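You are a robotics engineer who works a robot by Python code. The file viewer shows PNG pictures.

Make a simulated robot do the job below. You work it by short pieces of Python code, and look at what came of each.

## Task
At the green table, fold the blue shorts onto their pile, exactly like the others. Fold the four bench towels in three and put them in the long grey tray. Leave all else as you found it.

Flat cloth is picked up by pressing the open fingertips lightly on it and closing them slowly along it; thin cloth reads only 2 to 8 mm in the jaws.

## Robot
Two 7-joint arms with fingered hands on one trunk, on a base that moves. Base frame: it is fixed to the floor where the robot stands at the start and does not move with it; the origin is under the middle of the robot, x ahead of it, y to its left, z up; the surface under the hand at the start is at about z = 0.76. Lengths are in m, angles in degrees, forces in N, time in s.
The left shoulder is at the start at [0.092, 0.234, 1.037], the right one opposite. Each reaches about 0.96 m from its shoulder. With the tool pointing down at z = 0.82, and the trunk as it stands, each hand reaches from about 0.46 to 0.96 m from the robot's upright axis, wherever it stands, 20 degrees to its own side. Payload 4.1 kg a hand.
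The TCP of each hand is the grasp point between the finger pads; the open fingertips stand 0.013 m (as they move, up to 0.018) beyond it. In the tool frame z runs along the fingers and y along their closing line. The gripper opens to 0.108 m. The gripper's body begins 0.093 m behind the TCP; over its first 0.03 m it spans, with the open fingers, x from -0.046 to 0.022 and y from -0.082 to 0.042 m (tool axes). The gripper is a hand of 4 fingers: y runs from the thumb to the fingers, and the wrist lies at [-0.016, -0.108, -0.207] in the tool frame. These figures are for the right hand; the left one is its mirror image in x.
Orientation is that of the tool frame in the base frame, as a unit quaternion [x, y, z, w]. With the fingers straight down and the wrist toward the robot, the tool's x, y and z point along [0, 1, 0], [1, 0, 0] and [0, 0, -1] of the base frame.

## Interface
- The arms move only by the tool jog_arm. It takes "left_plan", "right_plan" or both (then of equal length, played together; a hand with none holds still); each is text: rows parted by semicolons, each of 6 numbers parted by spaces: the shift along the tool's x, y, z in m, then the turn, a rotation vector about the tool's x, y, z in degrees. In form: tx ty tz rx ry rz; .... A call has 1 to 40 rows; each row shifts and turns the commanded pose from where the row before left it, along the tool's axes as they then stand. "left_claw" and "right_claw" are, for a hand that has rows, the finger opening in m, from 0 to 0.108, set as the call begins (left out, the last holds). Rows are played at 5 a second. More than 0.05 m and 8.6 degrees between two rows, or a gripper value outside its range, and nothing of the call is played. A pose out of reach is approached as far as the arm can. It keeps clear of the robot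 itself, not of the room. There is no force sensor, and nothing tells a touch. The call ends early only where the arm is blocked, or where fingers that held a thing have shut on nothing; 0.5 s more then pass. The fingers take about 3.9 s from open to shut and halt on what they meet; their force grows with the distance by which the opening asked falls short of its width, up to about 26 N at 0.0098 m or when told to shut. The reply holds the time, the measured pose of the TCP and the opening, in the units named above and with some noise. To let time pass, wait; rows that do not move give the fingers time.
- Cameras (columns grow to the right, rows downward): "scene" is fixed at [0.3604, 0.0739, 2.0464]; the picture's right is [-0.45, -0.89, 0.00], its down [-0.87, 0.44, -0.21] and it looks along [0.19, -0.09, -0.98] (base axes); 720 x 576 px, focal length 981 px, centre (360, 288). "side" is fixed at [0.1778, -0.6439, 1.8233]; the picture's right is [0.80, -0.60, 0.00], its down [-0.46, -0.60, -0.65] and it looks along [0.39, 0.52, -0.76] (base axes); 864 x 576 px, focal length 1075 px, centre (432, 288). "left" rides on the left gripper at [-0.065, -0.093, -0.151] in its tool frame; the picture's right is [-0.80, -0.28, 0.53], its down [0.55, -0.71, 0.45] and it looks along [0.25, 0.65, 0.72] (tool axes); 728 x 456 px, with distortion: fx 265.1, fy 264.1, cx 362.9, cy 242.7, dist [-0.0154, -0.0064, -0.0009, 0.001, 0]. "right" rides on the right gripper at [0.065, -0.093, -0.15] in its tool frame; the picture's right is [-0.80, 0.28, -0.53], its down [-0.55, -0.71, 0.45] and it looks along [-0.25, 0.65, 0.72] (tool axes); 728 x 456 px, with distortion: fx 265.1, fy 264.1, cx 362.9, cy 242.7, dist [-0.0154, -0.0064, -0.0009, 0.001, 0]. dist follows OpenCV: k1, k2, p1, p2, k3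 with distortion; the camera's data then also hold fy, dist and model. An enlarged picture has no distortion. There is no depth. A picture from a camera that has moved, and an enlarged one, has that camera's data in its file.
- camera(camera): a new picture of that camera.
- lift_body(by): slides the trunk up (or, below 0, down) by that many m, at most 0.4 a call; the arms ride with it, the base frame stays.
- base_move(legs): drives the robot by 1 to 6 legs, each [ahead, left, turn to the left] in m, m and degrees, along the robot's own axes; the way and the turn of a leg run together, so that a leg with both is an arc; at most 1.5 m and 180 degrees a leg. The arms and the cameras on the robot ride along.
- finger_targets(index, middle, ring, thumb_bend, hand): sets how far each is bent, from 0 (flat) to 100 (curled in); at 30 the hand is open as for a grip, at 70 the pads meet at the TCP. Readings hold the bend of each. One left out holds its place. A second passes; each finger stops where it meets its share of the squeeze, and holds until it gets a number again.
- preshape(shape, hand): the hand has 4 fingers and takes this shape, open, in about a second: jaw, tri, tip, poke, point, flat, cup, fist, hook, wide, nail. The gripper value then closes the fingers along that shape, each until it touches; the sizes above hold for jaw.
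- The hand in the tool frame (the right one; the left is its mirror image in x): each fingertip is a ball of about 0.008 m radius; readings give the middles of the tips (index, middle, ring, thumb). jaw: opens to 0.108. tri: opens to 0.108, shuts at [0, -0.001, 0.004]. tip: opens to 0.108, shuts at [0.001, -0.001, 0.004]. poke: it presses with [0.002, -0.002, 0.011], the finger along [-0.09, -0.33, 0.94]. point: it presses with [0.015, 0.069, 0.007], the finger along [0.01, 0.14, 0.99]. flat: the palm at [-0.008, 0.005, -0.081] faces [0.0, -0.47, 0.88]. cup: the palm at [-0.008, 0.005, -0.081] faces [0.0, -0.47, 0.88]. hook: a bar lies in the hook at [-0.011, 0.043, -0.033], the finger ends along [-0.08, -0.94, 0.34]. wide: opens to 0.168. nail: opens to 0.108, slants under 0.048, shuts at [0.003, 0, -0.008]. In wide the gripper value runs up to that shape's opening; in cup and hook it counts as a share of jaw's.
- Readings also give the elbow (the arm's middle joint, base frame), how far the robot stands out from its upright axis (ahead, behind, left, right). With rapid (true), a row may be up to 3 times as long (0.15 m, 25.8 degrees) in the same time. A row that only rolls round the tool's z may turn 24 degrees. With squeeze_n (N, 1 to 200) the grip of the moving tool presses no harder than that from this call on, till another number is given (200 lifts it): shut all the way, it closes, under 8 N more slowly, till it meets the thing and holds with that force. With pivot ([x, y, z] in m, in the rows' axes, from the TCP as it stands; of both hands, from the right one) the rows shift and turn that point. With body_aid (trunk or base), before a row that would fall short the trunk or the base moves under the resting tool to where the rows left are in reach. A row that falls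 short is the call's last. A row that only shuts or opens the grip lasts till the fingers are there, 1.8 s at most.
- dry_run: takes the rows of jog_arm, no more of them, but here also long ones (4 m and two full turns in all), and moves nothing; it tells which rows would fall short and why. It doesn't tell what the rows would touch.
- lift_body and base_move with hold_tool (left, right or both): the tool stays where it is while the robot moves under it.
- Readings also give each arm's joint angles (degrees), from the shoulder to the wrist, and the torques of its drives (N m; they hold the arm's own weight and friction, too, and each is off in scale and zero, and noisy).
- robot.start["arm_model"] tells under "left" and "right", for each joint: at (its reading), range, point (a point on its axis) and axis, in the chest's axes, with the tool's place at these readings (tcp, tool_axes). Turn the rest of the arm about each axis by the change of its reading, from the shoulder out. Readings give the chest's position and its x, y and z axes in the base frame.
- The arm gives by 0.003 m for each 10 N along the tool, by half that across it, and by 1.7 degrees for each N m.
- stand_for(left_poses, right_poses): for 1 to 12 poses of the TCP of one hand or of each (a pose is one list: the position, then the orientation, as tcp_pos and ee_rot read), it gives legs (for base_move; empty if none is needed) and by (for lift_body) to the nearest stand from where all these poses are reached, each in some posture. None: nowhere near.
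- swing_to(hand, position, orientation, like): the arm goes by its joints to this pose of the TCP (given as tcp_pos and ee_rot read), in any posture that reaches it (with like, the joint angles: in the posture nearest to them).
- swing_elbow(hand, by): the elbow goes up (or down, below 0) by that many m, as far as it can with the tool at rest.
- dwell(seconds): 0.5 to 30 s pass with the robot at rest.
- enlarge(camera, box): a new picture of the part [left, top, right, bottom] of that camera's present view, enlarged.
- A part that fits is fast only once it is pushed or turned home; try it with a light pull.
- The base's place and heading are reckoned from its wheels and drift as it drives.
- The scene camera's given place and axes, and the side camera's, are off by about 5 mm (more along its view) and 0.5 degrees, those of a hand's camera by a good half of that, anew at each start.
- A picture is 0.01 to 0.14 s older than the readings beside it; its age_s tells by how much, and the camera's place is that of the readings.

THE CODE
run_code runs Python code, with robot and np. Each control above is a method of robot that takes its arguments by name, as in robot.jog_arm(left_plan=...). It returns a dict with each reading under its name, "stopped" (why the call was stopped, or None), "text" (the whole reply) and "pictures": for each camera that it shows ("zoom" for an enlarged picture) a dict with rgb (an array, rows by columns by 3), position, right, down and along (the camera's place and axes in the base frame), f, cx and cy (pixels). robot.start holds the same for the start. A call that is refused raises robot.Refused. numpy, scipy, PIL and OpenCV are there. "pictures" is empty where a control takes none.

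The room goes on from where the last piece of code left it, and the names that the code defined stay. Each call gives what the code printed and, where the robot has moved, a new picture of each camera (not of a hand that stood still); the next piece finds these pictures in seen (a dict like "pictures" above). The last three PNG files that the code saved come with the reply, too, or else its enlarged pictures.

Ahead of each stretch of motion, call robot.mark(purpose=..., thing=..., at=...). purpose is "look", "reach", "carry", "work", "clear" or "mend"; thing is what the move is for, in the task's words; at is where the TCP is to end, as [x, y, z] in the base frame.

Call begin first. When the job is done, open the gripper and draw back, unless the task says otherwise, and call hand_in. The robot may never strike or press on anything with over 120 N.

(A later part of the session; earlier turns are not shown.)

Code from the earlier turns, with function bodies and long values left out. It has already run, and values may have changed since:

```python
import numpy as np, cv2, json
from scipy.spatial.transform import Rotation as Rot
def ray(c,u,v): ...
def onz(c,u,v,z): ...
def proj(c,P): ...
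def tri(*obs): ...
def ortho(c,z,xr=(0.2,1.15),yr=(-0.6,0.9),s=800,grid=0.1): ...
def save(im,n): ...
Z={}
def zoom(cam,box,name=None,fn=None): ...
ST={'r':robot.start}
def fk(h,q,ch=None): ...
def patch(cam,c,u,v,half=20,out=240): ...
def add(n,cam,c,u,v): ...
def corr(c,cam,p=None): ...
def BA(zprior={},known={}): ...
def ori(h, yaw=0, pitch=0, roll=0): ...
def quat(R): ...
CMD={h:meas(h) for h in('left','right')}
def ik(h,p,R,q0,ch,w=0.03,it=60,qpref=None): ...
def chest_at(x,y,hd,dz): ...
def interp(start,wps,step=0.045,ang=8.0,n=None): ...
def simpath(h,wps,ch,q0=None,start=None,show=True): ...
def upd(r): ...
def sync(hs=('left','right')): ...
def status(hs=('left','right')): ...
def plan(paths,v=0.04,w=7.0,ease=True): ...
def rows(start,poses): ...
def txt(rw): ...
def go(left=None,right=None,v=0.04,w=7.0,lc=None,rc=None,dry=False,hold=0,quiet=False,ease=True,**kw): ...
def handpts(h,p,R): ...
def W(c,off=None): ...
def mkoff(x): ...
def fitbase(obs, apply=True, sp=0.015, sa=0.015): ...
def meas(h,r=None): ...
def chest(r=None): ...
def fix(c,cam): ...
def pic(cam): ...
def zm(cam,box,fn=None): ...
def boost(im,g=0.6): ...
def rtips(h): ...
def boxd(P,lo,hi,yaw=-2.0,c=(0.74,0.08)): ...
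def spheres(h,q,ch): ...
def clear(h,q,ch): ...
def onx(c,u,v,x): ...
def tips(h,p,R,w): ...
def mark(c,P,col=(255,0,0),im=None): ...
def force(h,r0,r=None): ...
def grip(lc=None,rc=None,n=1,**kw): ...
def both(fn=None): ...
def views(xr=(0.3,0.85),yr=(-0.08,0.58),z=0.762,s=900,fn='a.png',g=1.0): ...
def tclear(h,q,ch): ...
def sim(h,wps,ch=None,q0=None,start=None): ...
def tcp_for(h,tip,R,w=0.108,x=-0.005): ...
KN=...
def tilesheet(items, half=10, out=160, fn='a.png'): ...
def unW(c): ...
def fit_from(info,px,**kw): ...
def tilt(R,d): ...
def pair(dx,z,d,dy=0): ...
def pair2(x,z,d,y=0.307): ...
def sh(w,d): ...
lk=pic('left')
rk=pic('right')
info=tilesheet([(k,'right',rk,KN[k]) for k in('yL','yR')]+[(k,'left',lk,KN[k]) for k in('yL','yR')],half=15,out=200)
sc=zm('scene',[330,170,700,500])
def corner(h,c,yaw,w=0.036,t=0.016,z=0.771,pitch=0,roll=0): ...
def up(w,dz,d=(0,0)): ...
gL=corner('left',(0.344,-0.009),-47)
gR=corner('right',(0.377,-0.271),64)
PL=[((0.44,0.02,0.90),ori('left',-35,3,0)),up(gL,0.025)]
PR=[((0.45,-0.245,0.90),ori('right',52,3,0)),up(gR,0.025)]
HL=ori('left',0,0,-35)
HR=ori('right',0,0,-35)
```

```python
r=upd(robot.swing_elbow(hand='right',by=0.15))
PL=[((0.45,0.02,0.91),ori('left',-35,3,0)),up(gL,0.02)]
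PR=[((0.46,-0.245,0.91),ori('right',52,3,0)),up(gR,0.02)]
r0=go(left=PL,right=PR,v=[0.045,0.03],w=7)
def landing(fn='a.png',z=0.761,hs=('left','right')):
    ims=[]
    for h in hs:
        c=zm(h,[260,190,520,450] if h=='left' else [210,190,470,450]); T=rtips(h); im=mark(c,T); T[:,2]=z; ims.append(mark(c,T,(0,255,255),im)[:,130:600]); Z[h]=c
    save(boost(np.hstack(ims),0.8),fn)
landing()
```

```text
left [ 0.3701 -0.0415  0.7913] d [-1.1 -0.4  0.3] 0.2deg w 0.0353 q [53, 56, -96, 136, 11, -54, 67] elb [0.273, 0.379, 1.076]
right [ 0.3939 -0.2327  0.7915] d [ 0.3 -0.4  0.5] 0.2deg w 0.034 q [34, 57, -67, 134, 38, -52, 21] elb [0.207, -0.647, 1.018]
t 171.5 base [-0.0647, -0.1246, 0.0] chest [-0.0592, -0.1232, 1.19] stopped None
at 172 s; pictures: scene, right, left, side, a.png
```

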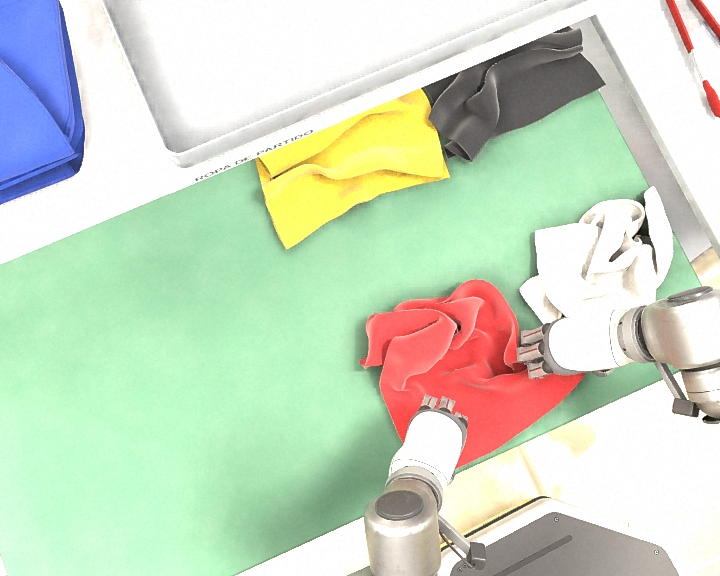

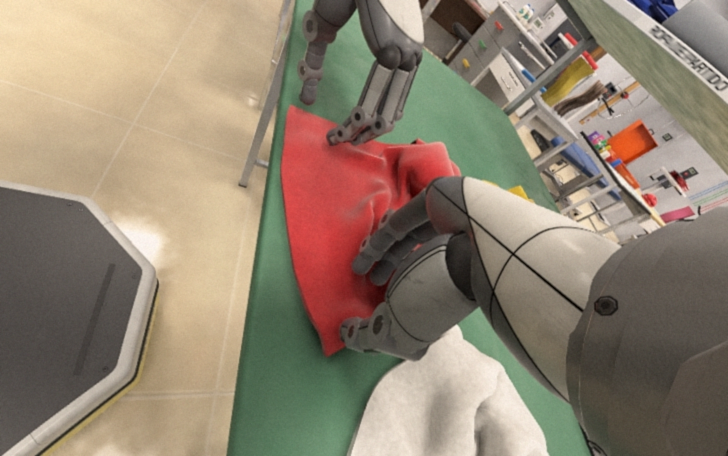

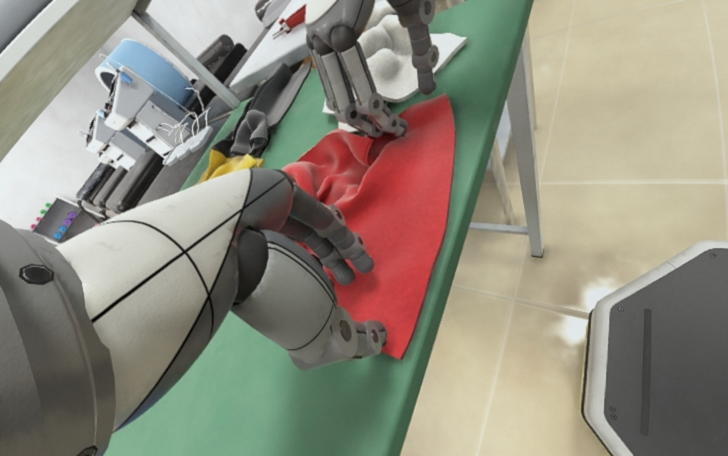

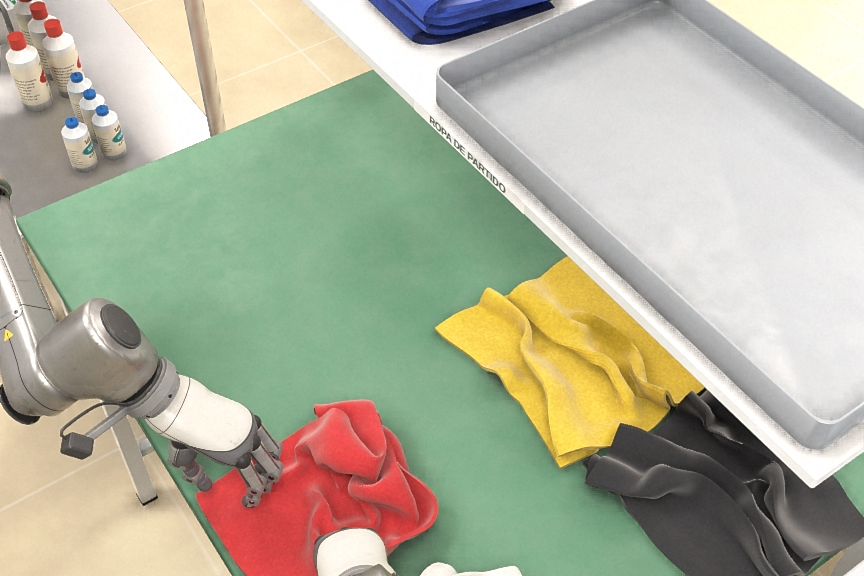

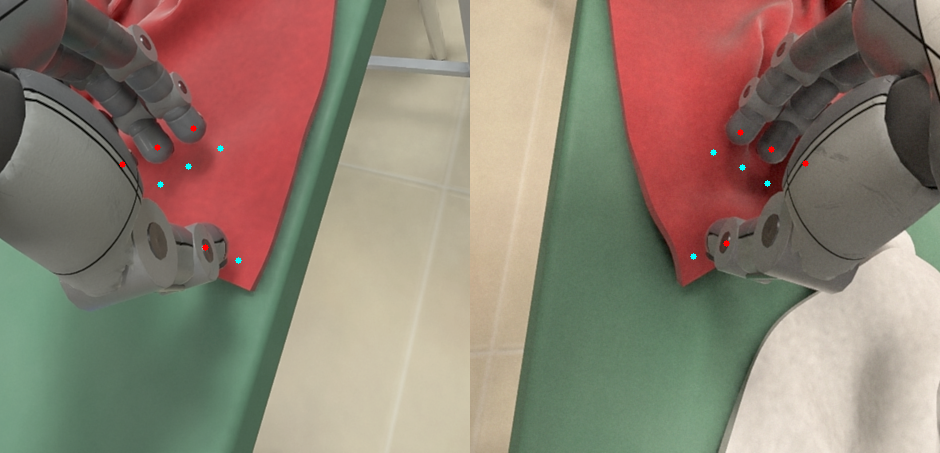

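```python
def press(left=None,right=None,r0=None):
    go(left=[left] if left else None,right=[right] if right else None,v=0.009,quiet=True)
    for h,w in(('left',left),('right',right)):
        if w: print(h,'d',((meas(h)[0]-CMD[h][0])*1000).round(1),'tips z',rtips(h)[:,2].round(4),force(h,r0).round(1) if r0 else '')
def pinch(hs=('left','right'),travel=0.018,n=7,**kw):
    a={}
    for h in hs:
        tr=travel[h] if isinstance(travel,dict) else travel
        p,R=CMD[h]; d=R[:,1].copy(); d[2]=0; d/=np.linalg.norm(d)
        P=[(p+d*tr*(i+1)/n,R) for i in range(n)]+[(p+d*tr,R)]*3
        a[h+'_plan']=txt(rows(CMD[h],P)); a[h+'_claw']=0; CMD[h]=P[-1]
    r=upd(robot.jog_arm(**a,**kw))
    for h in hs: print(h,'w',r[h+'_grip_width'],r[h+'_bend'],'d',((meas(h)[0]-CMD[h][0])*1000).round(1),np.round(r[h+'_fingertips'],3).tolist(),r['stopped'],r['clock'])
press(gL,gR,r0)
pinch()
both('a.png')
```

```text
left d [-0.8 -1.2  3.7] tips z [0.7701 0.7711 0.7747 0.7719] [0.5 0.9 9.8]
right d [0.6 0.5 4.2] tips z [0.7717 0.7715 0.7765 0.7725] [0.6 2.3 6.3]
left w 0.0 [71.0, 71.0, 71.0, 68.0] d [-1.3 -1.6  3.6] [[-0.009, 0.003, 0.004], [0.01, 0.004, 0.004], [0.027, 0.001, 0.0], [0.0, -0.012, 0.005]] None 175.3
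right w 0.0 [71.0, 71.0, 72.0, 69.0] d [-0.2  0.6  4.7] [[0.008, 0.002, 0.004], [-0.012, 0.005, 0.004], [-0.027, 0.0, -0.0], [0.0, -0.012, 0.004]] None 175.3
at 175 s; pictures: scene, right, left, side, a.png
```

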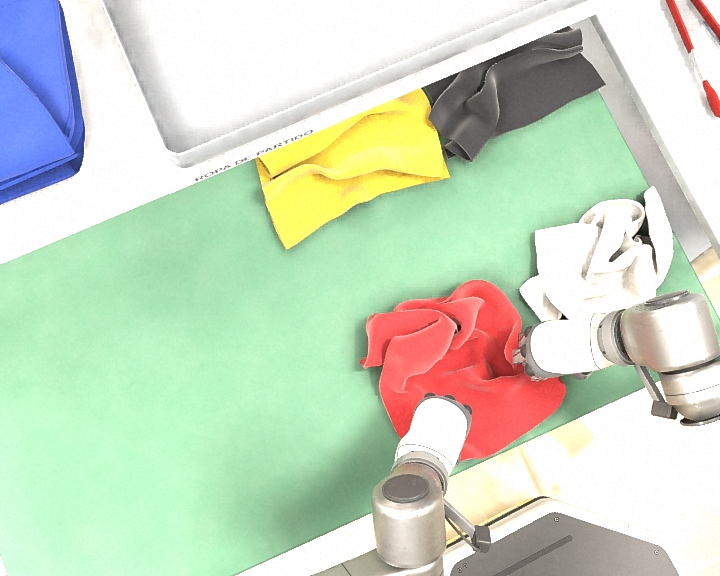

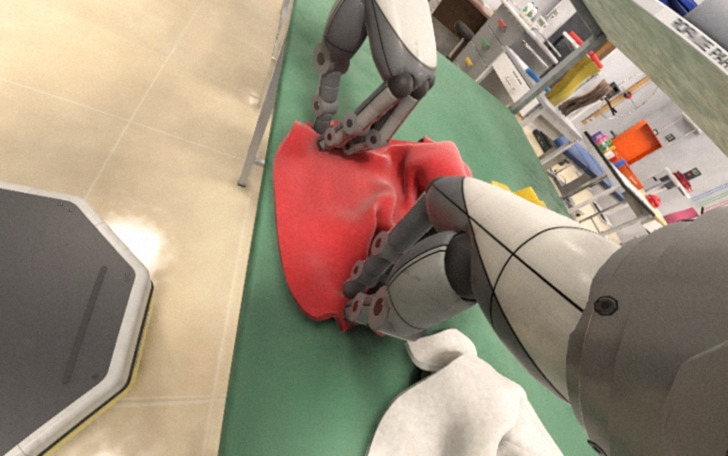

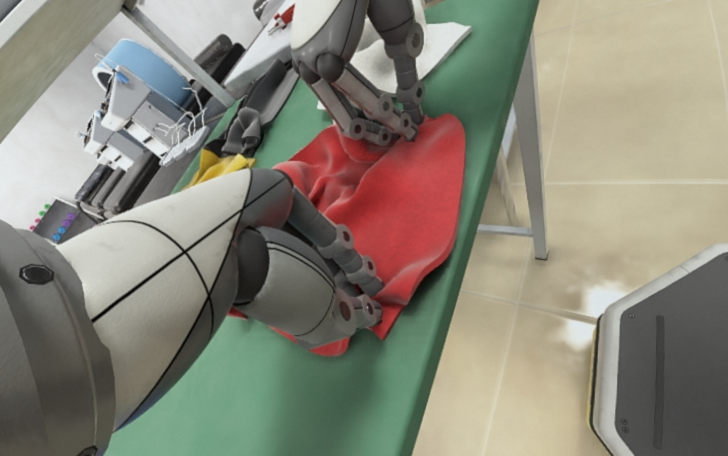

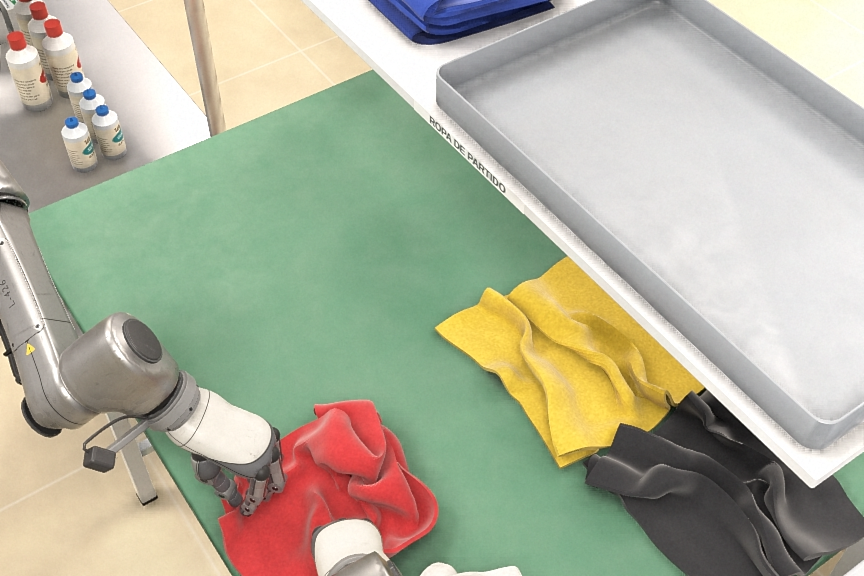

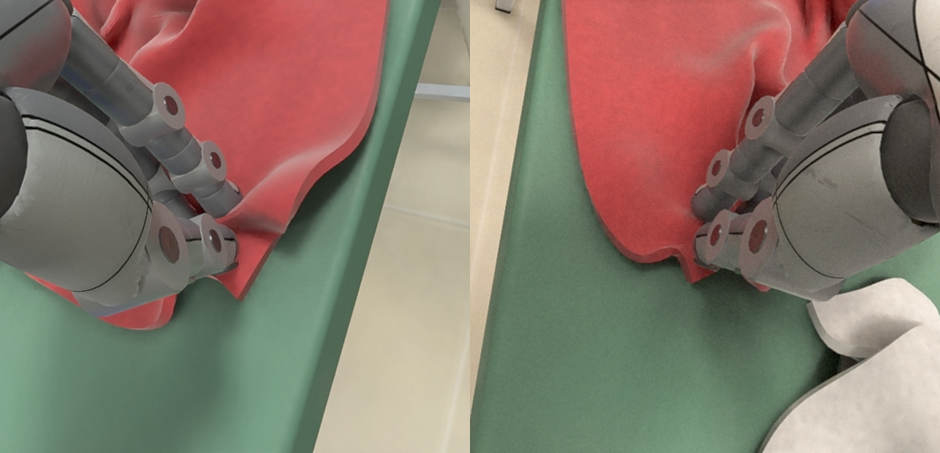

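```python
robot.mark(purpose='carry',thing='red towel, lift it to hang smooth',at=[0.40,0.05,1.19])
PL=[(CMD['left'][0]+[0,0,0.02],CMD['left'][1]),((0.42,-0.04,0.88),ori('left',-28,0,-15)),((0.465,-0.02,1.0),ori('left',-10,0,-28))]
PR=[(CMD['right'][0]+[0,0,0.02],CMD['right'][1]),((0.428,-0.212,0.88),ori('right',36,0,-15)),((0.465,-0.20,1.0),ori('right',12,0,-28))]
sim('left',PL);sim('right',PR)
go(left=PL,right=PR,v=[0.012,0.03,0.03],w=6)
```

```text
l [ 0.383 -0.054  0.791] e0.000 [ 55  54 -96 133  13 -53  67] elb [0.29 0.36 1.08] wr [0.32 0.04 1.  ] shelf (0.312, 18) table (0.133, 18)
l [ 0.42 -0.04  0.88] e0.000 [ 59  63 -86 137  28 -51  83] elb [0.27 0.4  1.13] wr [0.36 0.07 1.08] shelf (0.244, 14) table (0.158, 18)
l [ 0.465 -0.02   1.   ] e0.000 [ 66  72 -76 140  41 -49  99] elb [0.25 0.42 1.2 ] wr [0.38 0.11 1.18] shelf (0.183, 14) table (0.23, 18)
r [ 0.402 -0.216  0.791] e0.000 [ 36  54 -67 131  40 -53  21] elb [ 0.23 -0.63  1.01] wr [ 0.37 -0.32  1.  ] shelf (0.292, 0) table (0.133, 17)
r [ 0.428 -0.212  0.88 ] e0.000 [ 36  54 -54 136  44 -63  51] elb [ 0.23 -0.64  1.02] wr [ 0.38 -0.33  1.08] shelf (0.226, 18) table (0.154, 18)
r [ 0.465 -0.2    1.   ] e0.000 [ 41  52 -41 140  48 -75  80] elb [ 0.26 -0.62  1.04] wr [ 0.38 -0.33  1.18] shelf (0.171, 14) table (0.23, 18)
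left [ 0.465  -0.0204  0.9995] d [ 0.  -0.4 -0.5] 0.2deg w 0.0 q [64, 72, -73, 141, 42, -50, 98] elb [0.248, 0.427, 1.195]
right [ 0.4658 -0.199   1.0002] d [0.8 1.  0.2] 0.4deg w 0.0 q [42, 53, -42, 141, 48, -75, 81] elb [0.257, -0.622, 1.041]
t 178.4 base [-0.0647, -0.1246, 0.0] chest [-0.0587, -0.1227, 1.1905] stopped None
at 178 s; pictures: scene, right, left, side
```

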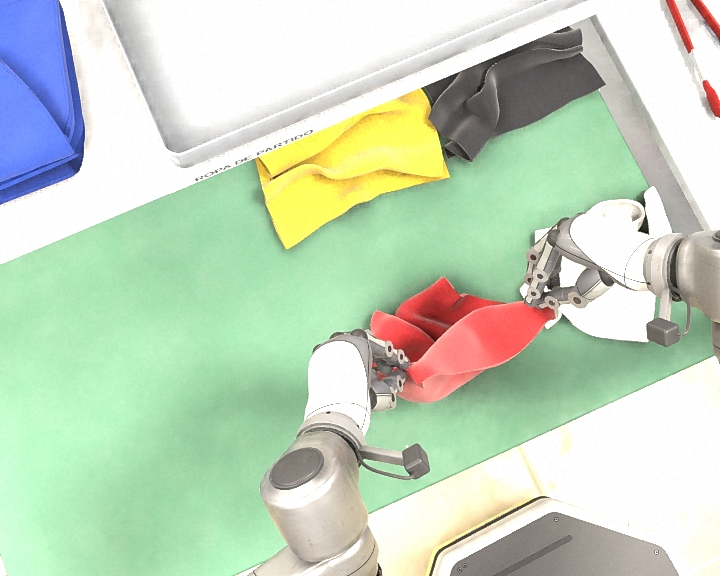

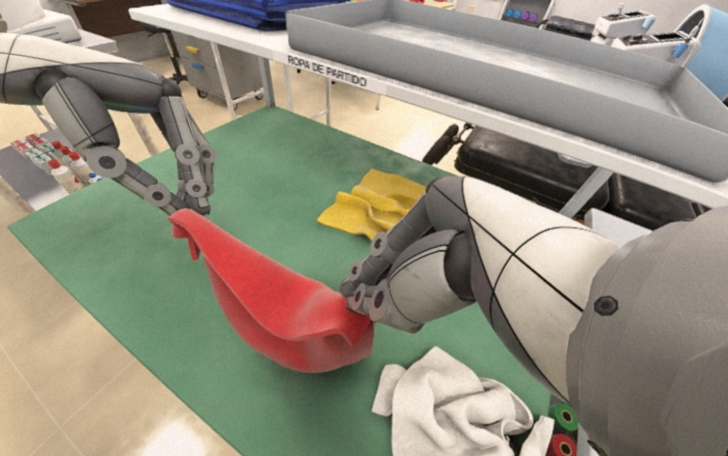

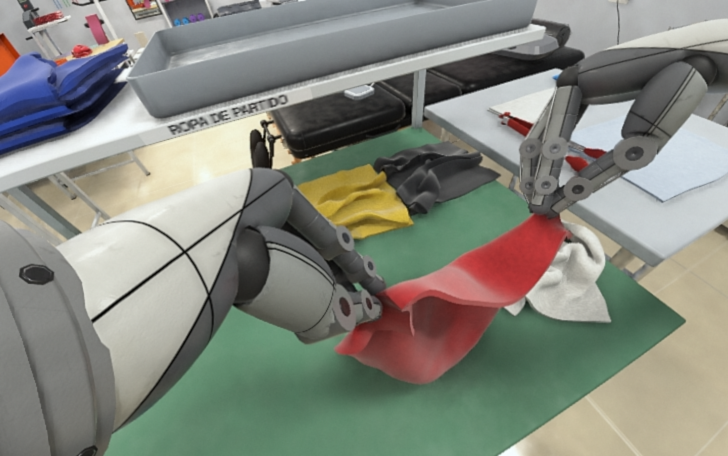

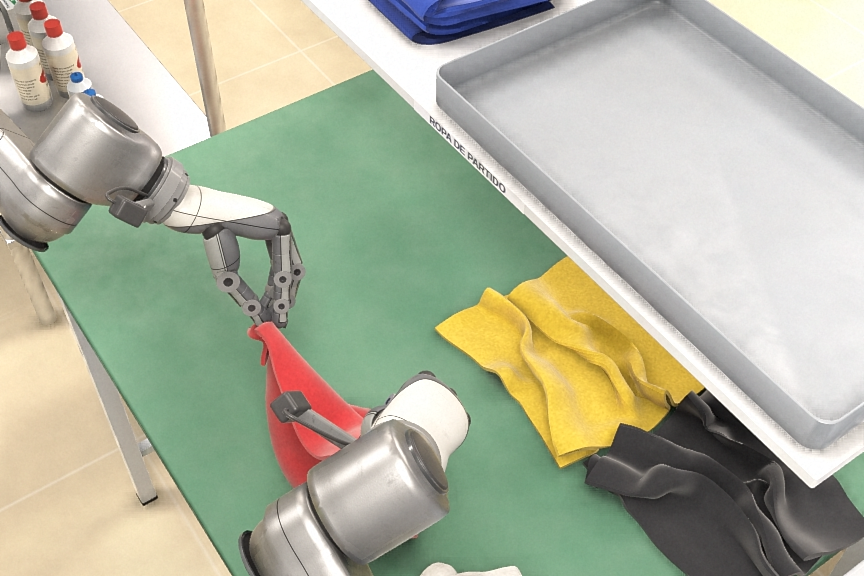

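```python
PL=[((0.50,-0.012,1.10),ori('left',-3,0,-33)),((0.515,-0.008,1.19),HL)]
PR=[((0.50,-0.198,1.10),ori('right',3,0,-33)),((0.515,-0.20,1.19),HR)]
sim('left',PL);sim('right',PR)
go(left=PL,right=PR,v=0.03,w=6)
r=upd(robot.base_move(legs=[[-0.10,0.09,0]])); sync(); status()
```

```text
l [ 0.5   -0.012  1.1  ] e0.000 [ 74  76 -67 138  58 -51 101] elb [0.25 0.43 1.25] wr [0.4  0.12 1.26] shelf (0.157, 12) table (0.331, 2)
l [ 0.515 -0.008  1.19 ] e0.000 [ 84  78 -63 134  73 -54  98] elb [0.24 0.42 1.3 ] wr [0.41 0.12 1.35] shelf (0.157, 12) table (0.421, 2)
r [ 0.5   -0.198  1.1  ] e0.000 [ 52  54 -35 138  56 -80  92] elb [ 0.3  -0.61  1.1 ] wr [ 0.4  -0.33  1.26] shelf (0.148, 12) table (0.265, 4)
r [ 0.515 -0.2    1.19 ] e0.000 [ 63  55 -30 133  67 -84  95] elb [ 0.33 -0.6   1.16] wr [ 0.41 -0.33  1.35] shelf (0.148, 12) table (0.309, 4)
left [ 0.5152 -0.0092  1.1897] d [ 0.2 -1.2 -0.3] 0.3deg w 0.0 q [84, 78, -62, 135, 74, -54, 98] elb [0.238, 0.42, 1.2979]
right [ 0.5163 -0.1995  1.1904] d [1.3 0.5 0.4] 0.1deg w 0.0 q [63, 54, -29, 134, 66, -86, 95] elb [0.322, -0.599, 1.149]
t 181.3 base [-0.0647, -0.1246, 0.0] chest [-0.0584, -0.1227, 1.1903] stopped None
left [0.4135 0.0765 1.1891] d [0. 0. 0.] 0.0deg w 0.0 q [84, 78, -62, 135, 73, -54, 99] elb [0.137, 0.508, 1.297]
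right [ 0.4134 -0.1136  1.1896] d [0. 0. 0.] 0.0deg w 0.0 q [63, 53, -29, 134, 66, -86, 95] elb [0.218, -0.511, 1.149]
t 183.3 base [-0.1645, -0.0348, -0.2] chest [-0.1603, -0.034, 1.1903] stopped None
at 183 s; pictures: scene, right, left, side
```

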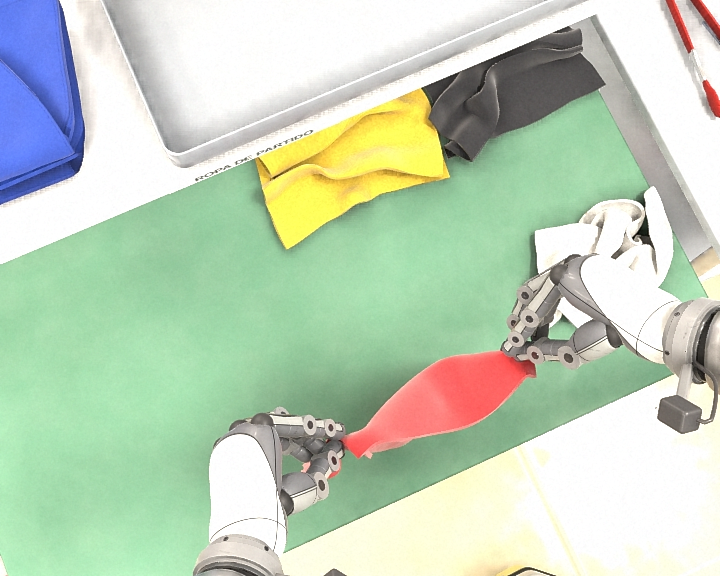

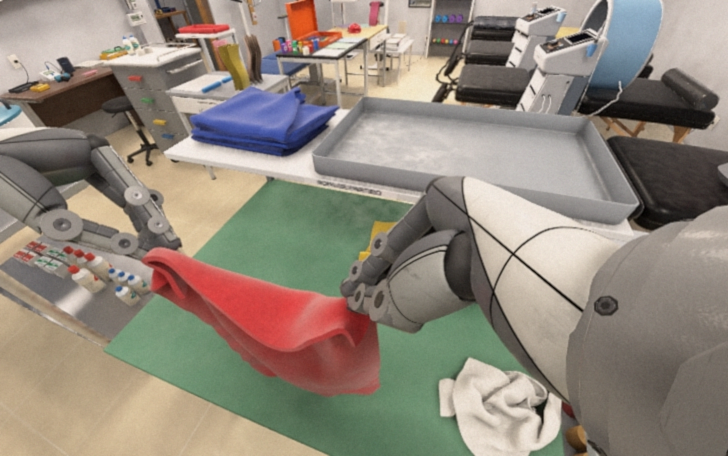

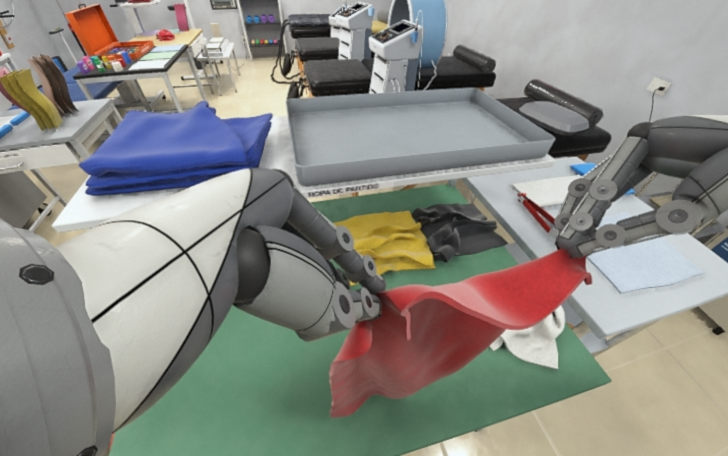

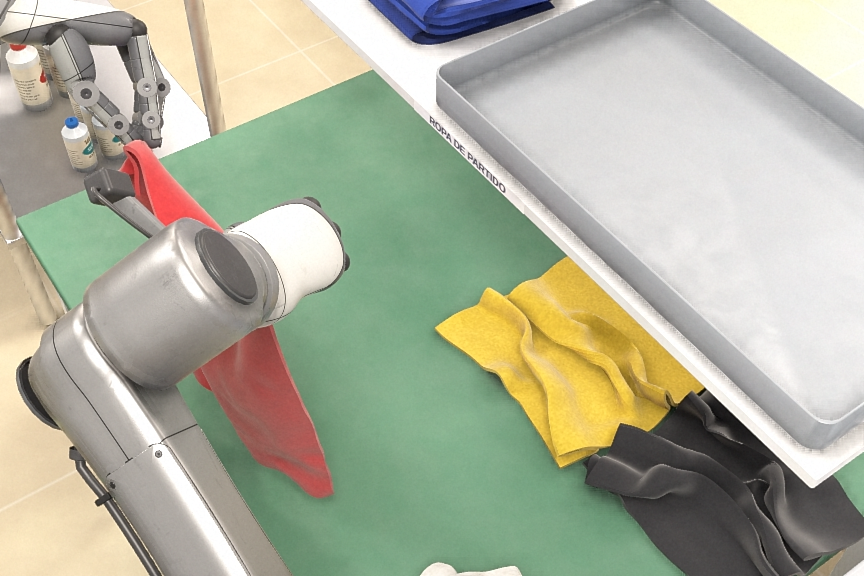

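```python
lk=pic('left');rk=pic('right');sd=pic('side');sc=pic('scene')
print('BR',tri((rk,378,392),(sd,331,496)))
P=tri((rk,378,392),(sd,331,496))[0]; print('BL',onz(lk,333,417,P[2]), proj(lk,P), proj(sc,P))
a=zm('left',[300,220,620,430]);b=zm('right',[120,220,420,420]);save(np.hstack([a['rgb'],b['rgb']]),'a.png')
print(ST['r']['left_fingertips'],ST['r']['right_fingertips'])
```

```text
BR (array([ 0.449 , -0.1248,  0.8041]), [0.0031, 0.0031])
BL [0.41669945 0.12011363 0.8041    ] [449.1211321  358.80635455] [469.40032179 364.58297287]
[[-0.0102, 0.0043, 0.0048], [0.0119, 0.0003, 0.0022], [0.0274, -0.0005, -0.0006], [-0.0011, -0.0087, 0.0029]] [[0.0094, 0.0017, 0.0039], [-0.0067, 0.0058, 0.0064], [-0.0272, 0.0002, -0.0001], [0.0028, -0.0051, 0.0026]]
at 187 s; pictures: a.png
```

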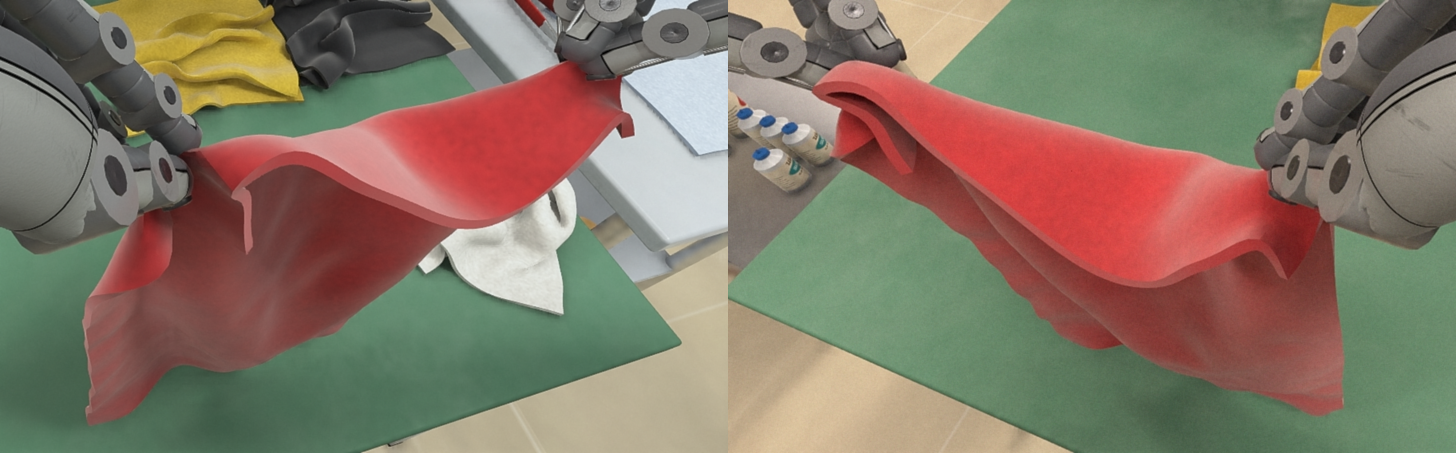

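```python
def two(x,z,y,hw=0.095,yaw=0,roll=-35,pitch=0,rot=0):
    Rz=Rot.from_euler('z',rot,degrees=True).as_matrix(); c=np.array([x,y,z]); hv=Rz@np.array([0,hw,0])
    return (c+hv,Rz@ori('left',-yaw,pitch,roll)),(c-hv,Rz@ori('right',yaw,pitch,roll))
def go2(Ws,**kw): return go(left=[w[0] for w in Ws],right=[w[1] for w in Ws],**kw)
def sim2(Ws): sim('left',[w[0] for w in Ws]); sim('right',[w[1] for w in Ws])
y0=-0.015
Ws=[two(0.35,1.175,y0,pitch=-8),two(0.345,1.145,y0,pitch=-8),two(0.42,1.095,y0,pitch=-8),two(0.52,1.015,y0,pitch=-8),two(0.61,0.935,y0,pitch=-5),two(0.675,0.875,y0)]
sim2(Ws)
```

```text
l [0.35  0.08  1.175] e0.000 [ 84  82 -60 141  82 -57 102] elb [0.12 0.52 1.3 ] wr [0.27 0.21 1.35] shelf (0.279, 12) table (0.472, 18)
l [0.345 0.08  1.145] e0.000 [ 78  81 -59 144  76 -57 104] elb [0.12 0.52 1.28] wr [0.26 0.21 1.32] shelf (0.325, 12) table (0.442, 18)
l [0.42  0.08  1.095] e0.000 [ 77  75 -69 132  70 -51  98] elb [0.16 0.5  1.26] wr [0.34 0.21 1.27] shelf (0.242, 11) table (0.392, 18)
l [0.52  0.08  1.015] e0.000 [ 73  63 -74 112  67 -44  88] elb [0.2  0.47 1.21] wr [0.44 0.21 1.19] shelf (0.133, 13) table (0.312, 18)
l [0.61  0.08  0.935] e0.000 [ 70  52 -77  91  68 -34  76] elb [0.24 0.41 1.16] wr [0.52 0.21 1.1 ] shelf (0.064, 13) table (0.235, 18)
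l [0.675 0.08  0.875] e0.000 [ 69  41 -79  71  73 -25  62] elb [0.27 0.36 1.12] wr [0.57 0.21 1.04] shelf (0.05, 17) table (0.178, 18)
r [ 0.35  -0.11   1.175] e0.000 [ 61  54 -26 141  75 -91 103] elb [ 0.22 -0.52  1.15] wr [ 0.27 -0.24  1.35] shelf (0.271, 12) table (0.332, 4)
r [ 0.345 -0.11   1.145] e0.000 [ 57  52 -26 143  71 -92 102] elb [ 0.22 -0.51  1.11] wr [ 0.26 -0.24  1.32] shelf (0.316, 12) table (0.303, 4)
r [ 0.42  -0.11   1.095] e0.000 [ 55  52 -35 131  63 -81  93] elb [ 0.21 -0.52  1.1 ] wr [ 0.34 -0.24  1.27] shelf (0.234, 14) table (0.293, 4)
r [ 0.52  -0.11   1.015] e0.000 [ 53  45 -41 111  58 -70  80] elb [ 0.22 -0.48  1.07] wr [ 0.44 -0.24  1.19] shelf (0.126, 13) table (0.252, 4)
r [ 0.61  -0.11   0.935] e0.000 [ 54  37 -45  89  55 -57  66] elb [ 0.24 -0.43  1.04] wr [ 0.52 -0.24  1.1 ] shelf (0.059, 13) table (0.222, 4)
r [ 0.675 -0.11   0.875] e0.000 [ 56  30 -48  69  56 -44  54] elb [ 0.26 -0.39  1.03] wr [ 0.57 -0.24  1.04] shelf (0.044, 17) table (0.178, 18)
at 187 s; pictures: none, as the robot has not moved
```

```python
robot.mark(purpose='work',thing='red towel, lay it out flat',at=[0.675,0.08,0.875])
Ws=[two(0.365,1.175,y0,pitch=-8),two(0.36,1.147,y0,pitch=-8),two(0.43,1.095,y0,pitch=-8),two(0.52,1.02,y0,pitch=-8),two(0.61,0.94,y0,pitch=-5),two(0.67,0.885,y0)]
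go2(Ws,v=[0.02,0.015,0.025,0.03,0.03,0.03])
views(xr=(0.3,0.8),yr=(-0.28,0.25),s=1100)
```

```text
left [0.6692 0.081  0.8847] d [-0.8  1.  -0.3] 0.2deg w 0.0 q [68, 43, -76, 75, 70, -28, 65] elb [0.259, 0.373, 1.121]
right [ 0.6686 -0.1104  0.8849] d [-1.4 -0.4 -0.1] 0.2deg w 0.0 q [54, 30, -45, 73, 53, -48, 56] elb [0.242, -0.392, 1.024]
t 191.6 base [-0.1644, -0.0349, -0.2] chest [-0.1591, -0.0338, 1.1893] stopped None
at 192 s; pictures: scene, right, left, side, a.png
```

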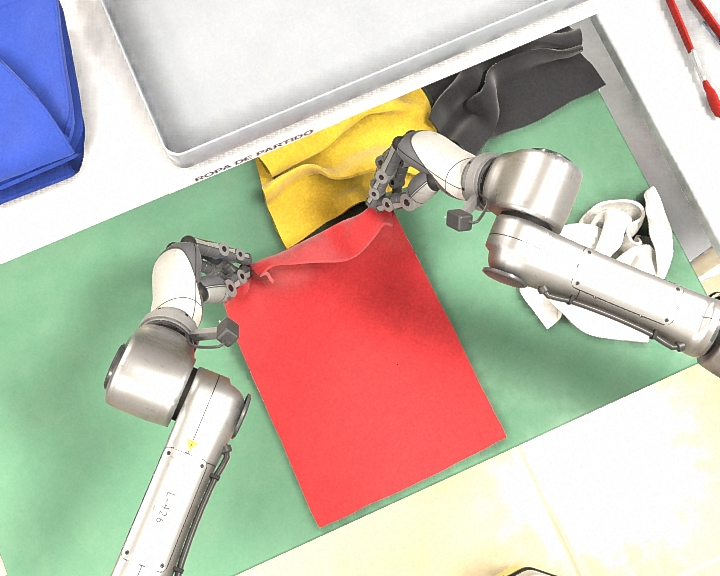

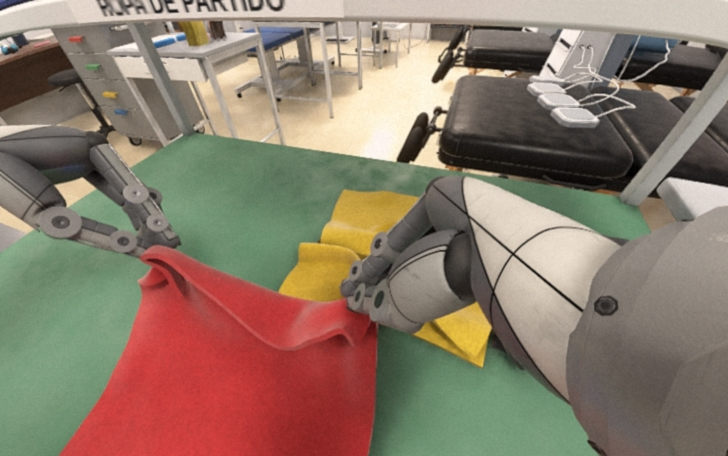

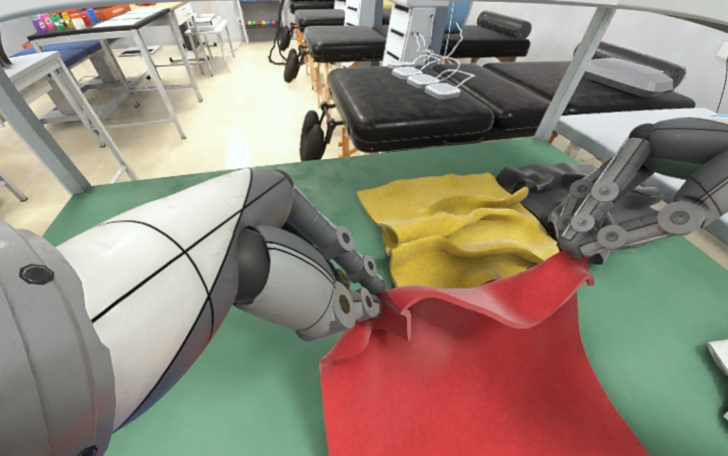

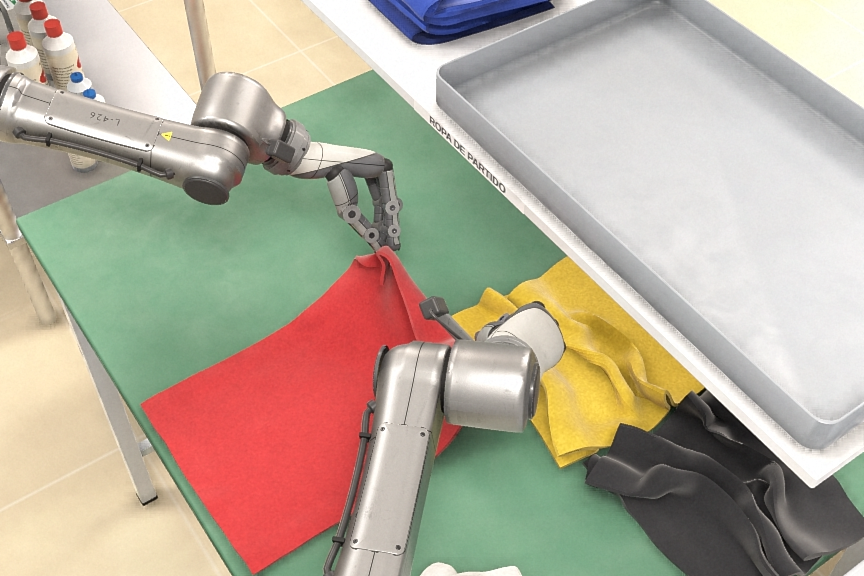

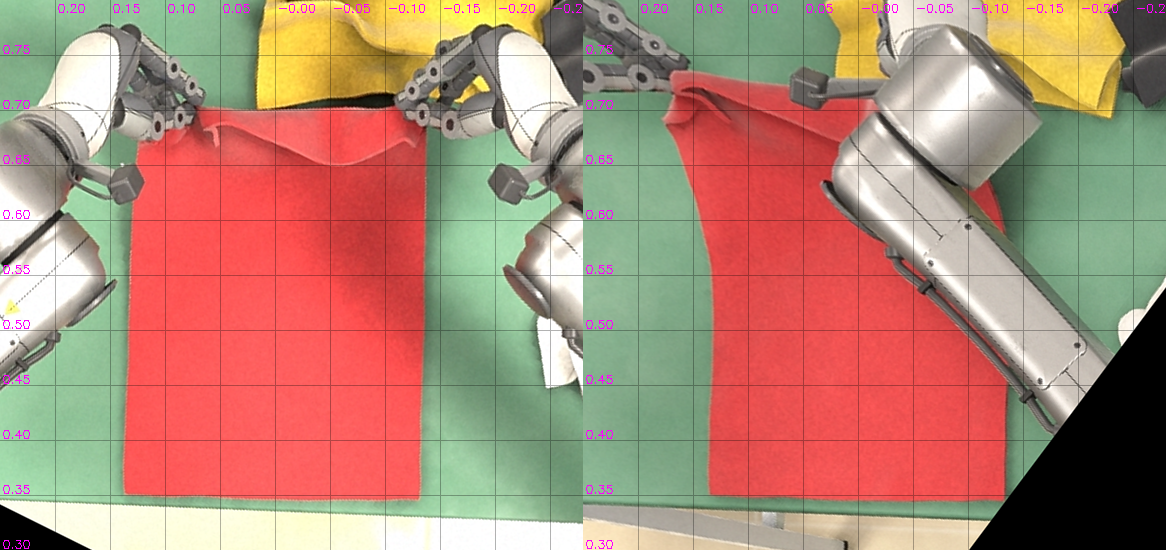

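```python
robot.mark(purpose='work',thing='red towel, first fold',at=[0.55,0.085,0.79])
y0=-0.008
Ws=[two(0.635,0.88,-0.012,yaw=8,roll=-30,rot=-1),two(0.585,0.848,y0,yaw=22,roll=-20,rot=-1),two(0.555,0.808,y0,yaw=32,roll=-12,rot=-1)]
go2(Ws,v=0.02,w=5)
views(xr=(0.3,0.8),yr=(-0.28,0.25),s=1100)
```

```text
left [0.556  0.0878 0.8077] d [-0.6  0.8 -0.3] 0.3deg w 0.0 q [67, 48, -86, 90, 69, -30, 35] elb [0.244, 0.403, 1.129]
right [ 0.5526 -0.1034  0.8082] d [-0.7 -0.5  0.2] 0.1deg w 0.0 q [51, 36, -58, 90, 54, -52, 32] elb [0.219, -0.433, 1.018]
t 194.2 base [-0.1644, -0.0349, -0.2] chest [-0.1593, -0.0339, 1.1897] stopped None
at 194 s; pictures: scene, right, left, side, a.png
```

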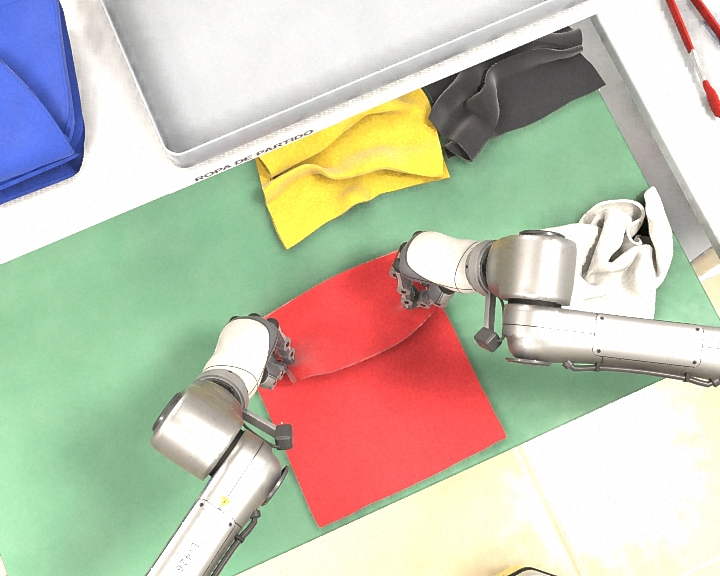

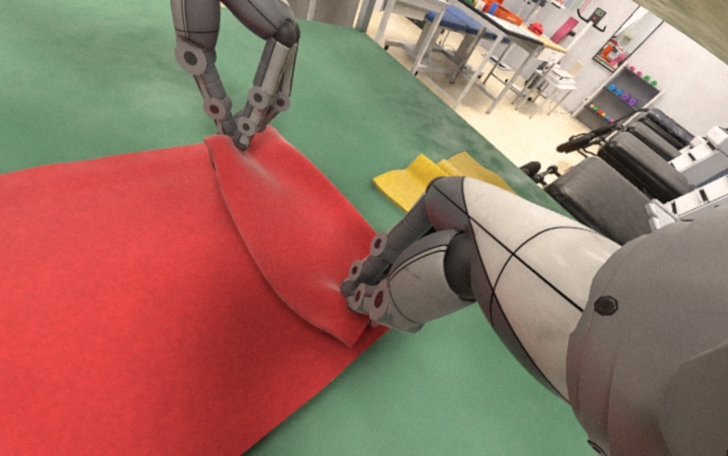

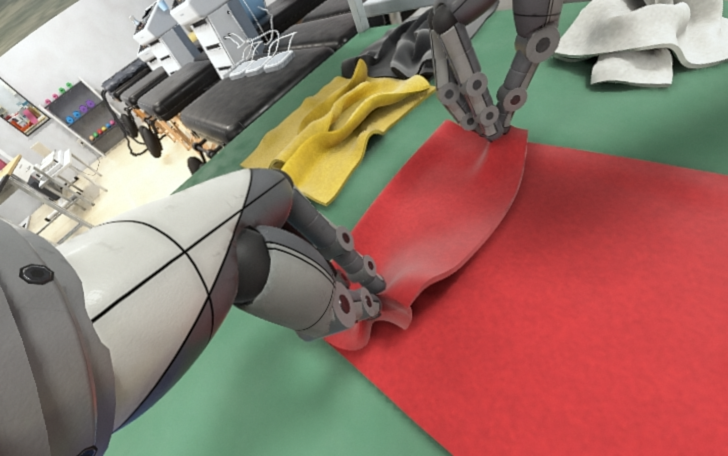

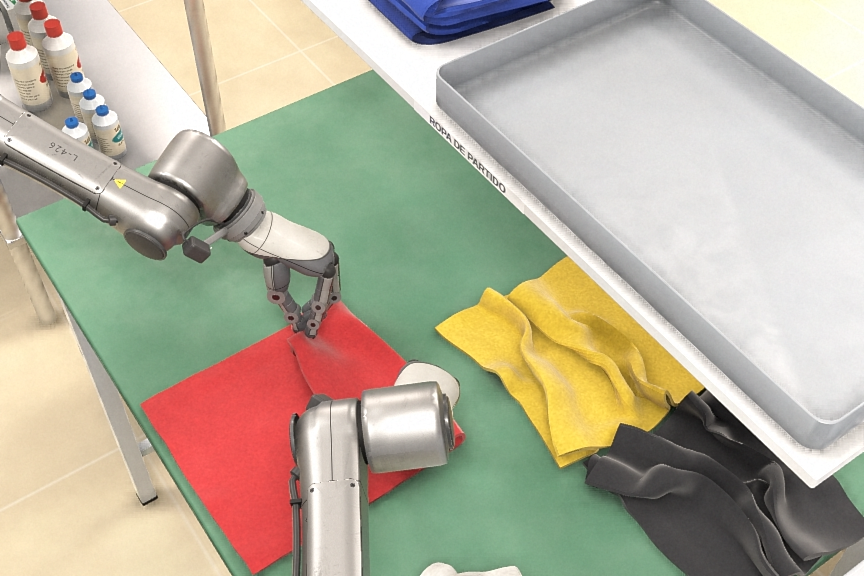

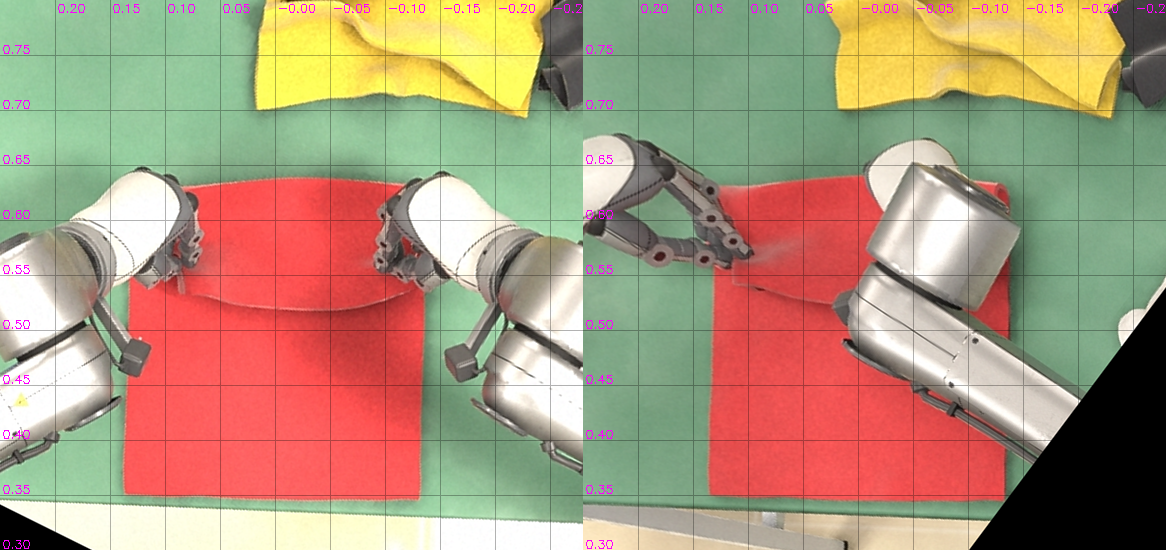

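```python
go2([two(0.545,0.783,-0.004,yaw=36,roll=-8,rot=-1)],v=0.012,quiet=True)
robot.mark(purpose='clear',thing='red towel',at=[0.53,0.09,0.82])
w=two(0.538,0.787,-0.004,hw=0.102,yaw=36,roll=-8,rot=-1)
go2([w],v=0.002,lc=0.036,rc=0.036,quiet=True)
robot.mark(purpose='reach',thing='red towel, near corners',at=[0.38,0.105,0.771])
gL=corner('left',(0.351,0.137),-46); gR=corner('right',(0.346,-0.131),44)
w=two(0.525,0.82,-0.002,hw=0.104,yaw=38,roll=-6,rot=-1)
r0=go(left=[w[0],up(gL,0.022)],right=[w[1],up(gR,0.022)],v=0.03)
views(xr=(0.3,0.8),yr=(-0.28,0.25),s=1100); landing('b.png')
```

```text
left [0.3778 0.1057 0.7934] d [-1.   0.3  0.4] 0.2deg w 0.0361 q [53, 61, -85, 123, 30, -41, 49] elb [0.161, 0.487, 1.101]
right [ 0.3738 -0.1002  0.7928] d [-1.   0.2 -0.2] 0.3deg w 0.0353 q [38, 44, -64, 122, 30, -62, 40] elb [0.148, -0.493, 0.981]
t 200.3 base [-0.1644, -0.0349, -0.3] chest [-0.161, -0.0337, 1.1901] stopped None
at 200 s; pictures: scene, right, left, side, a.png, b.png
```

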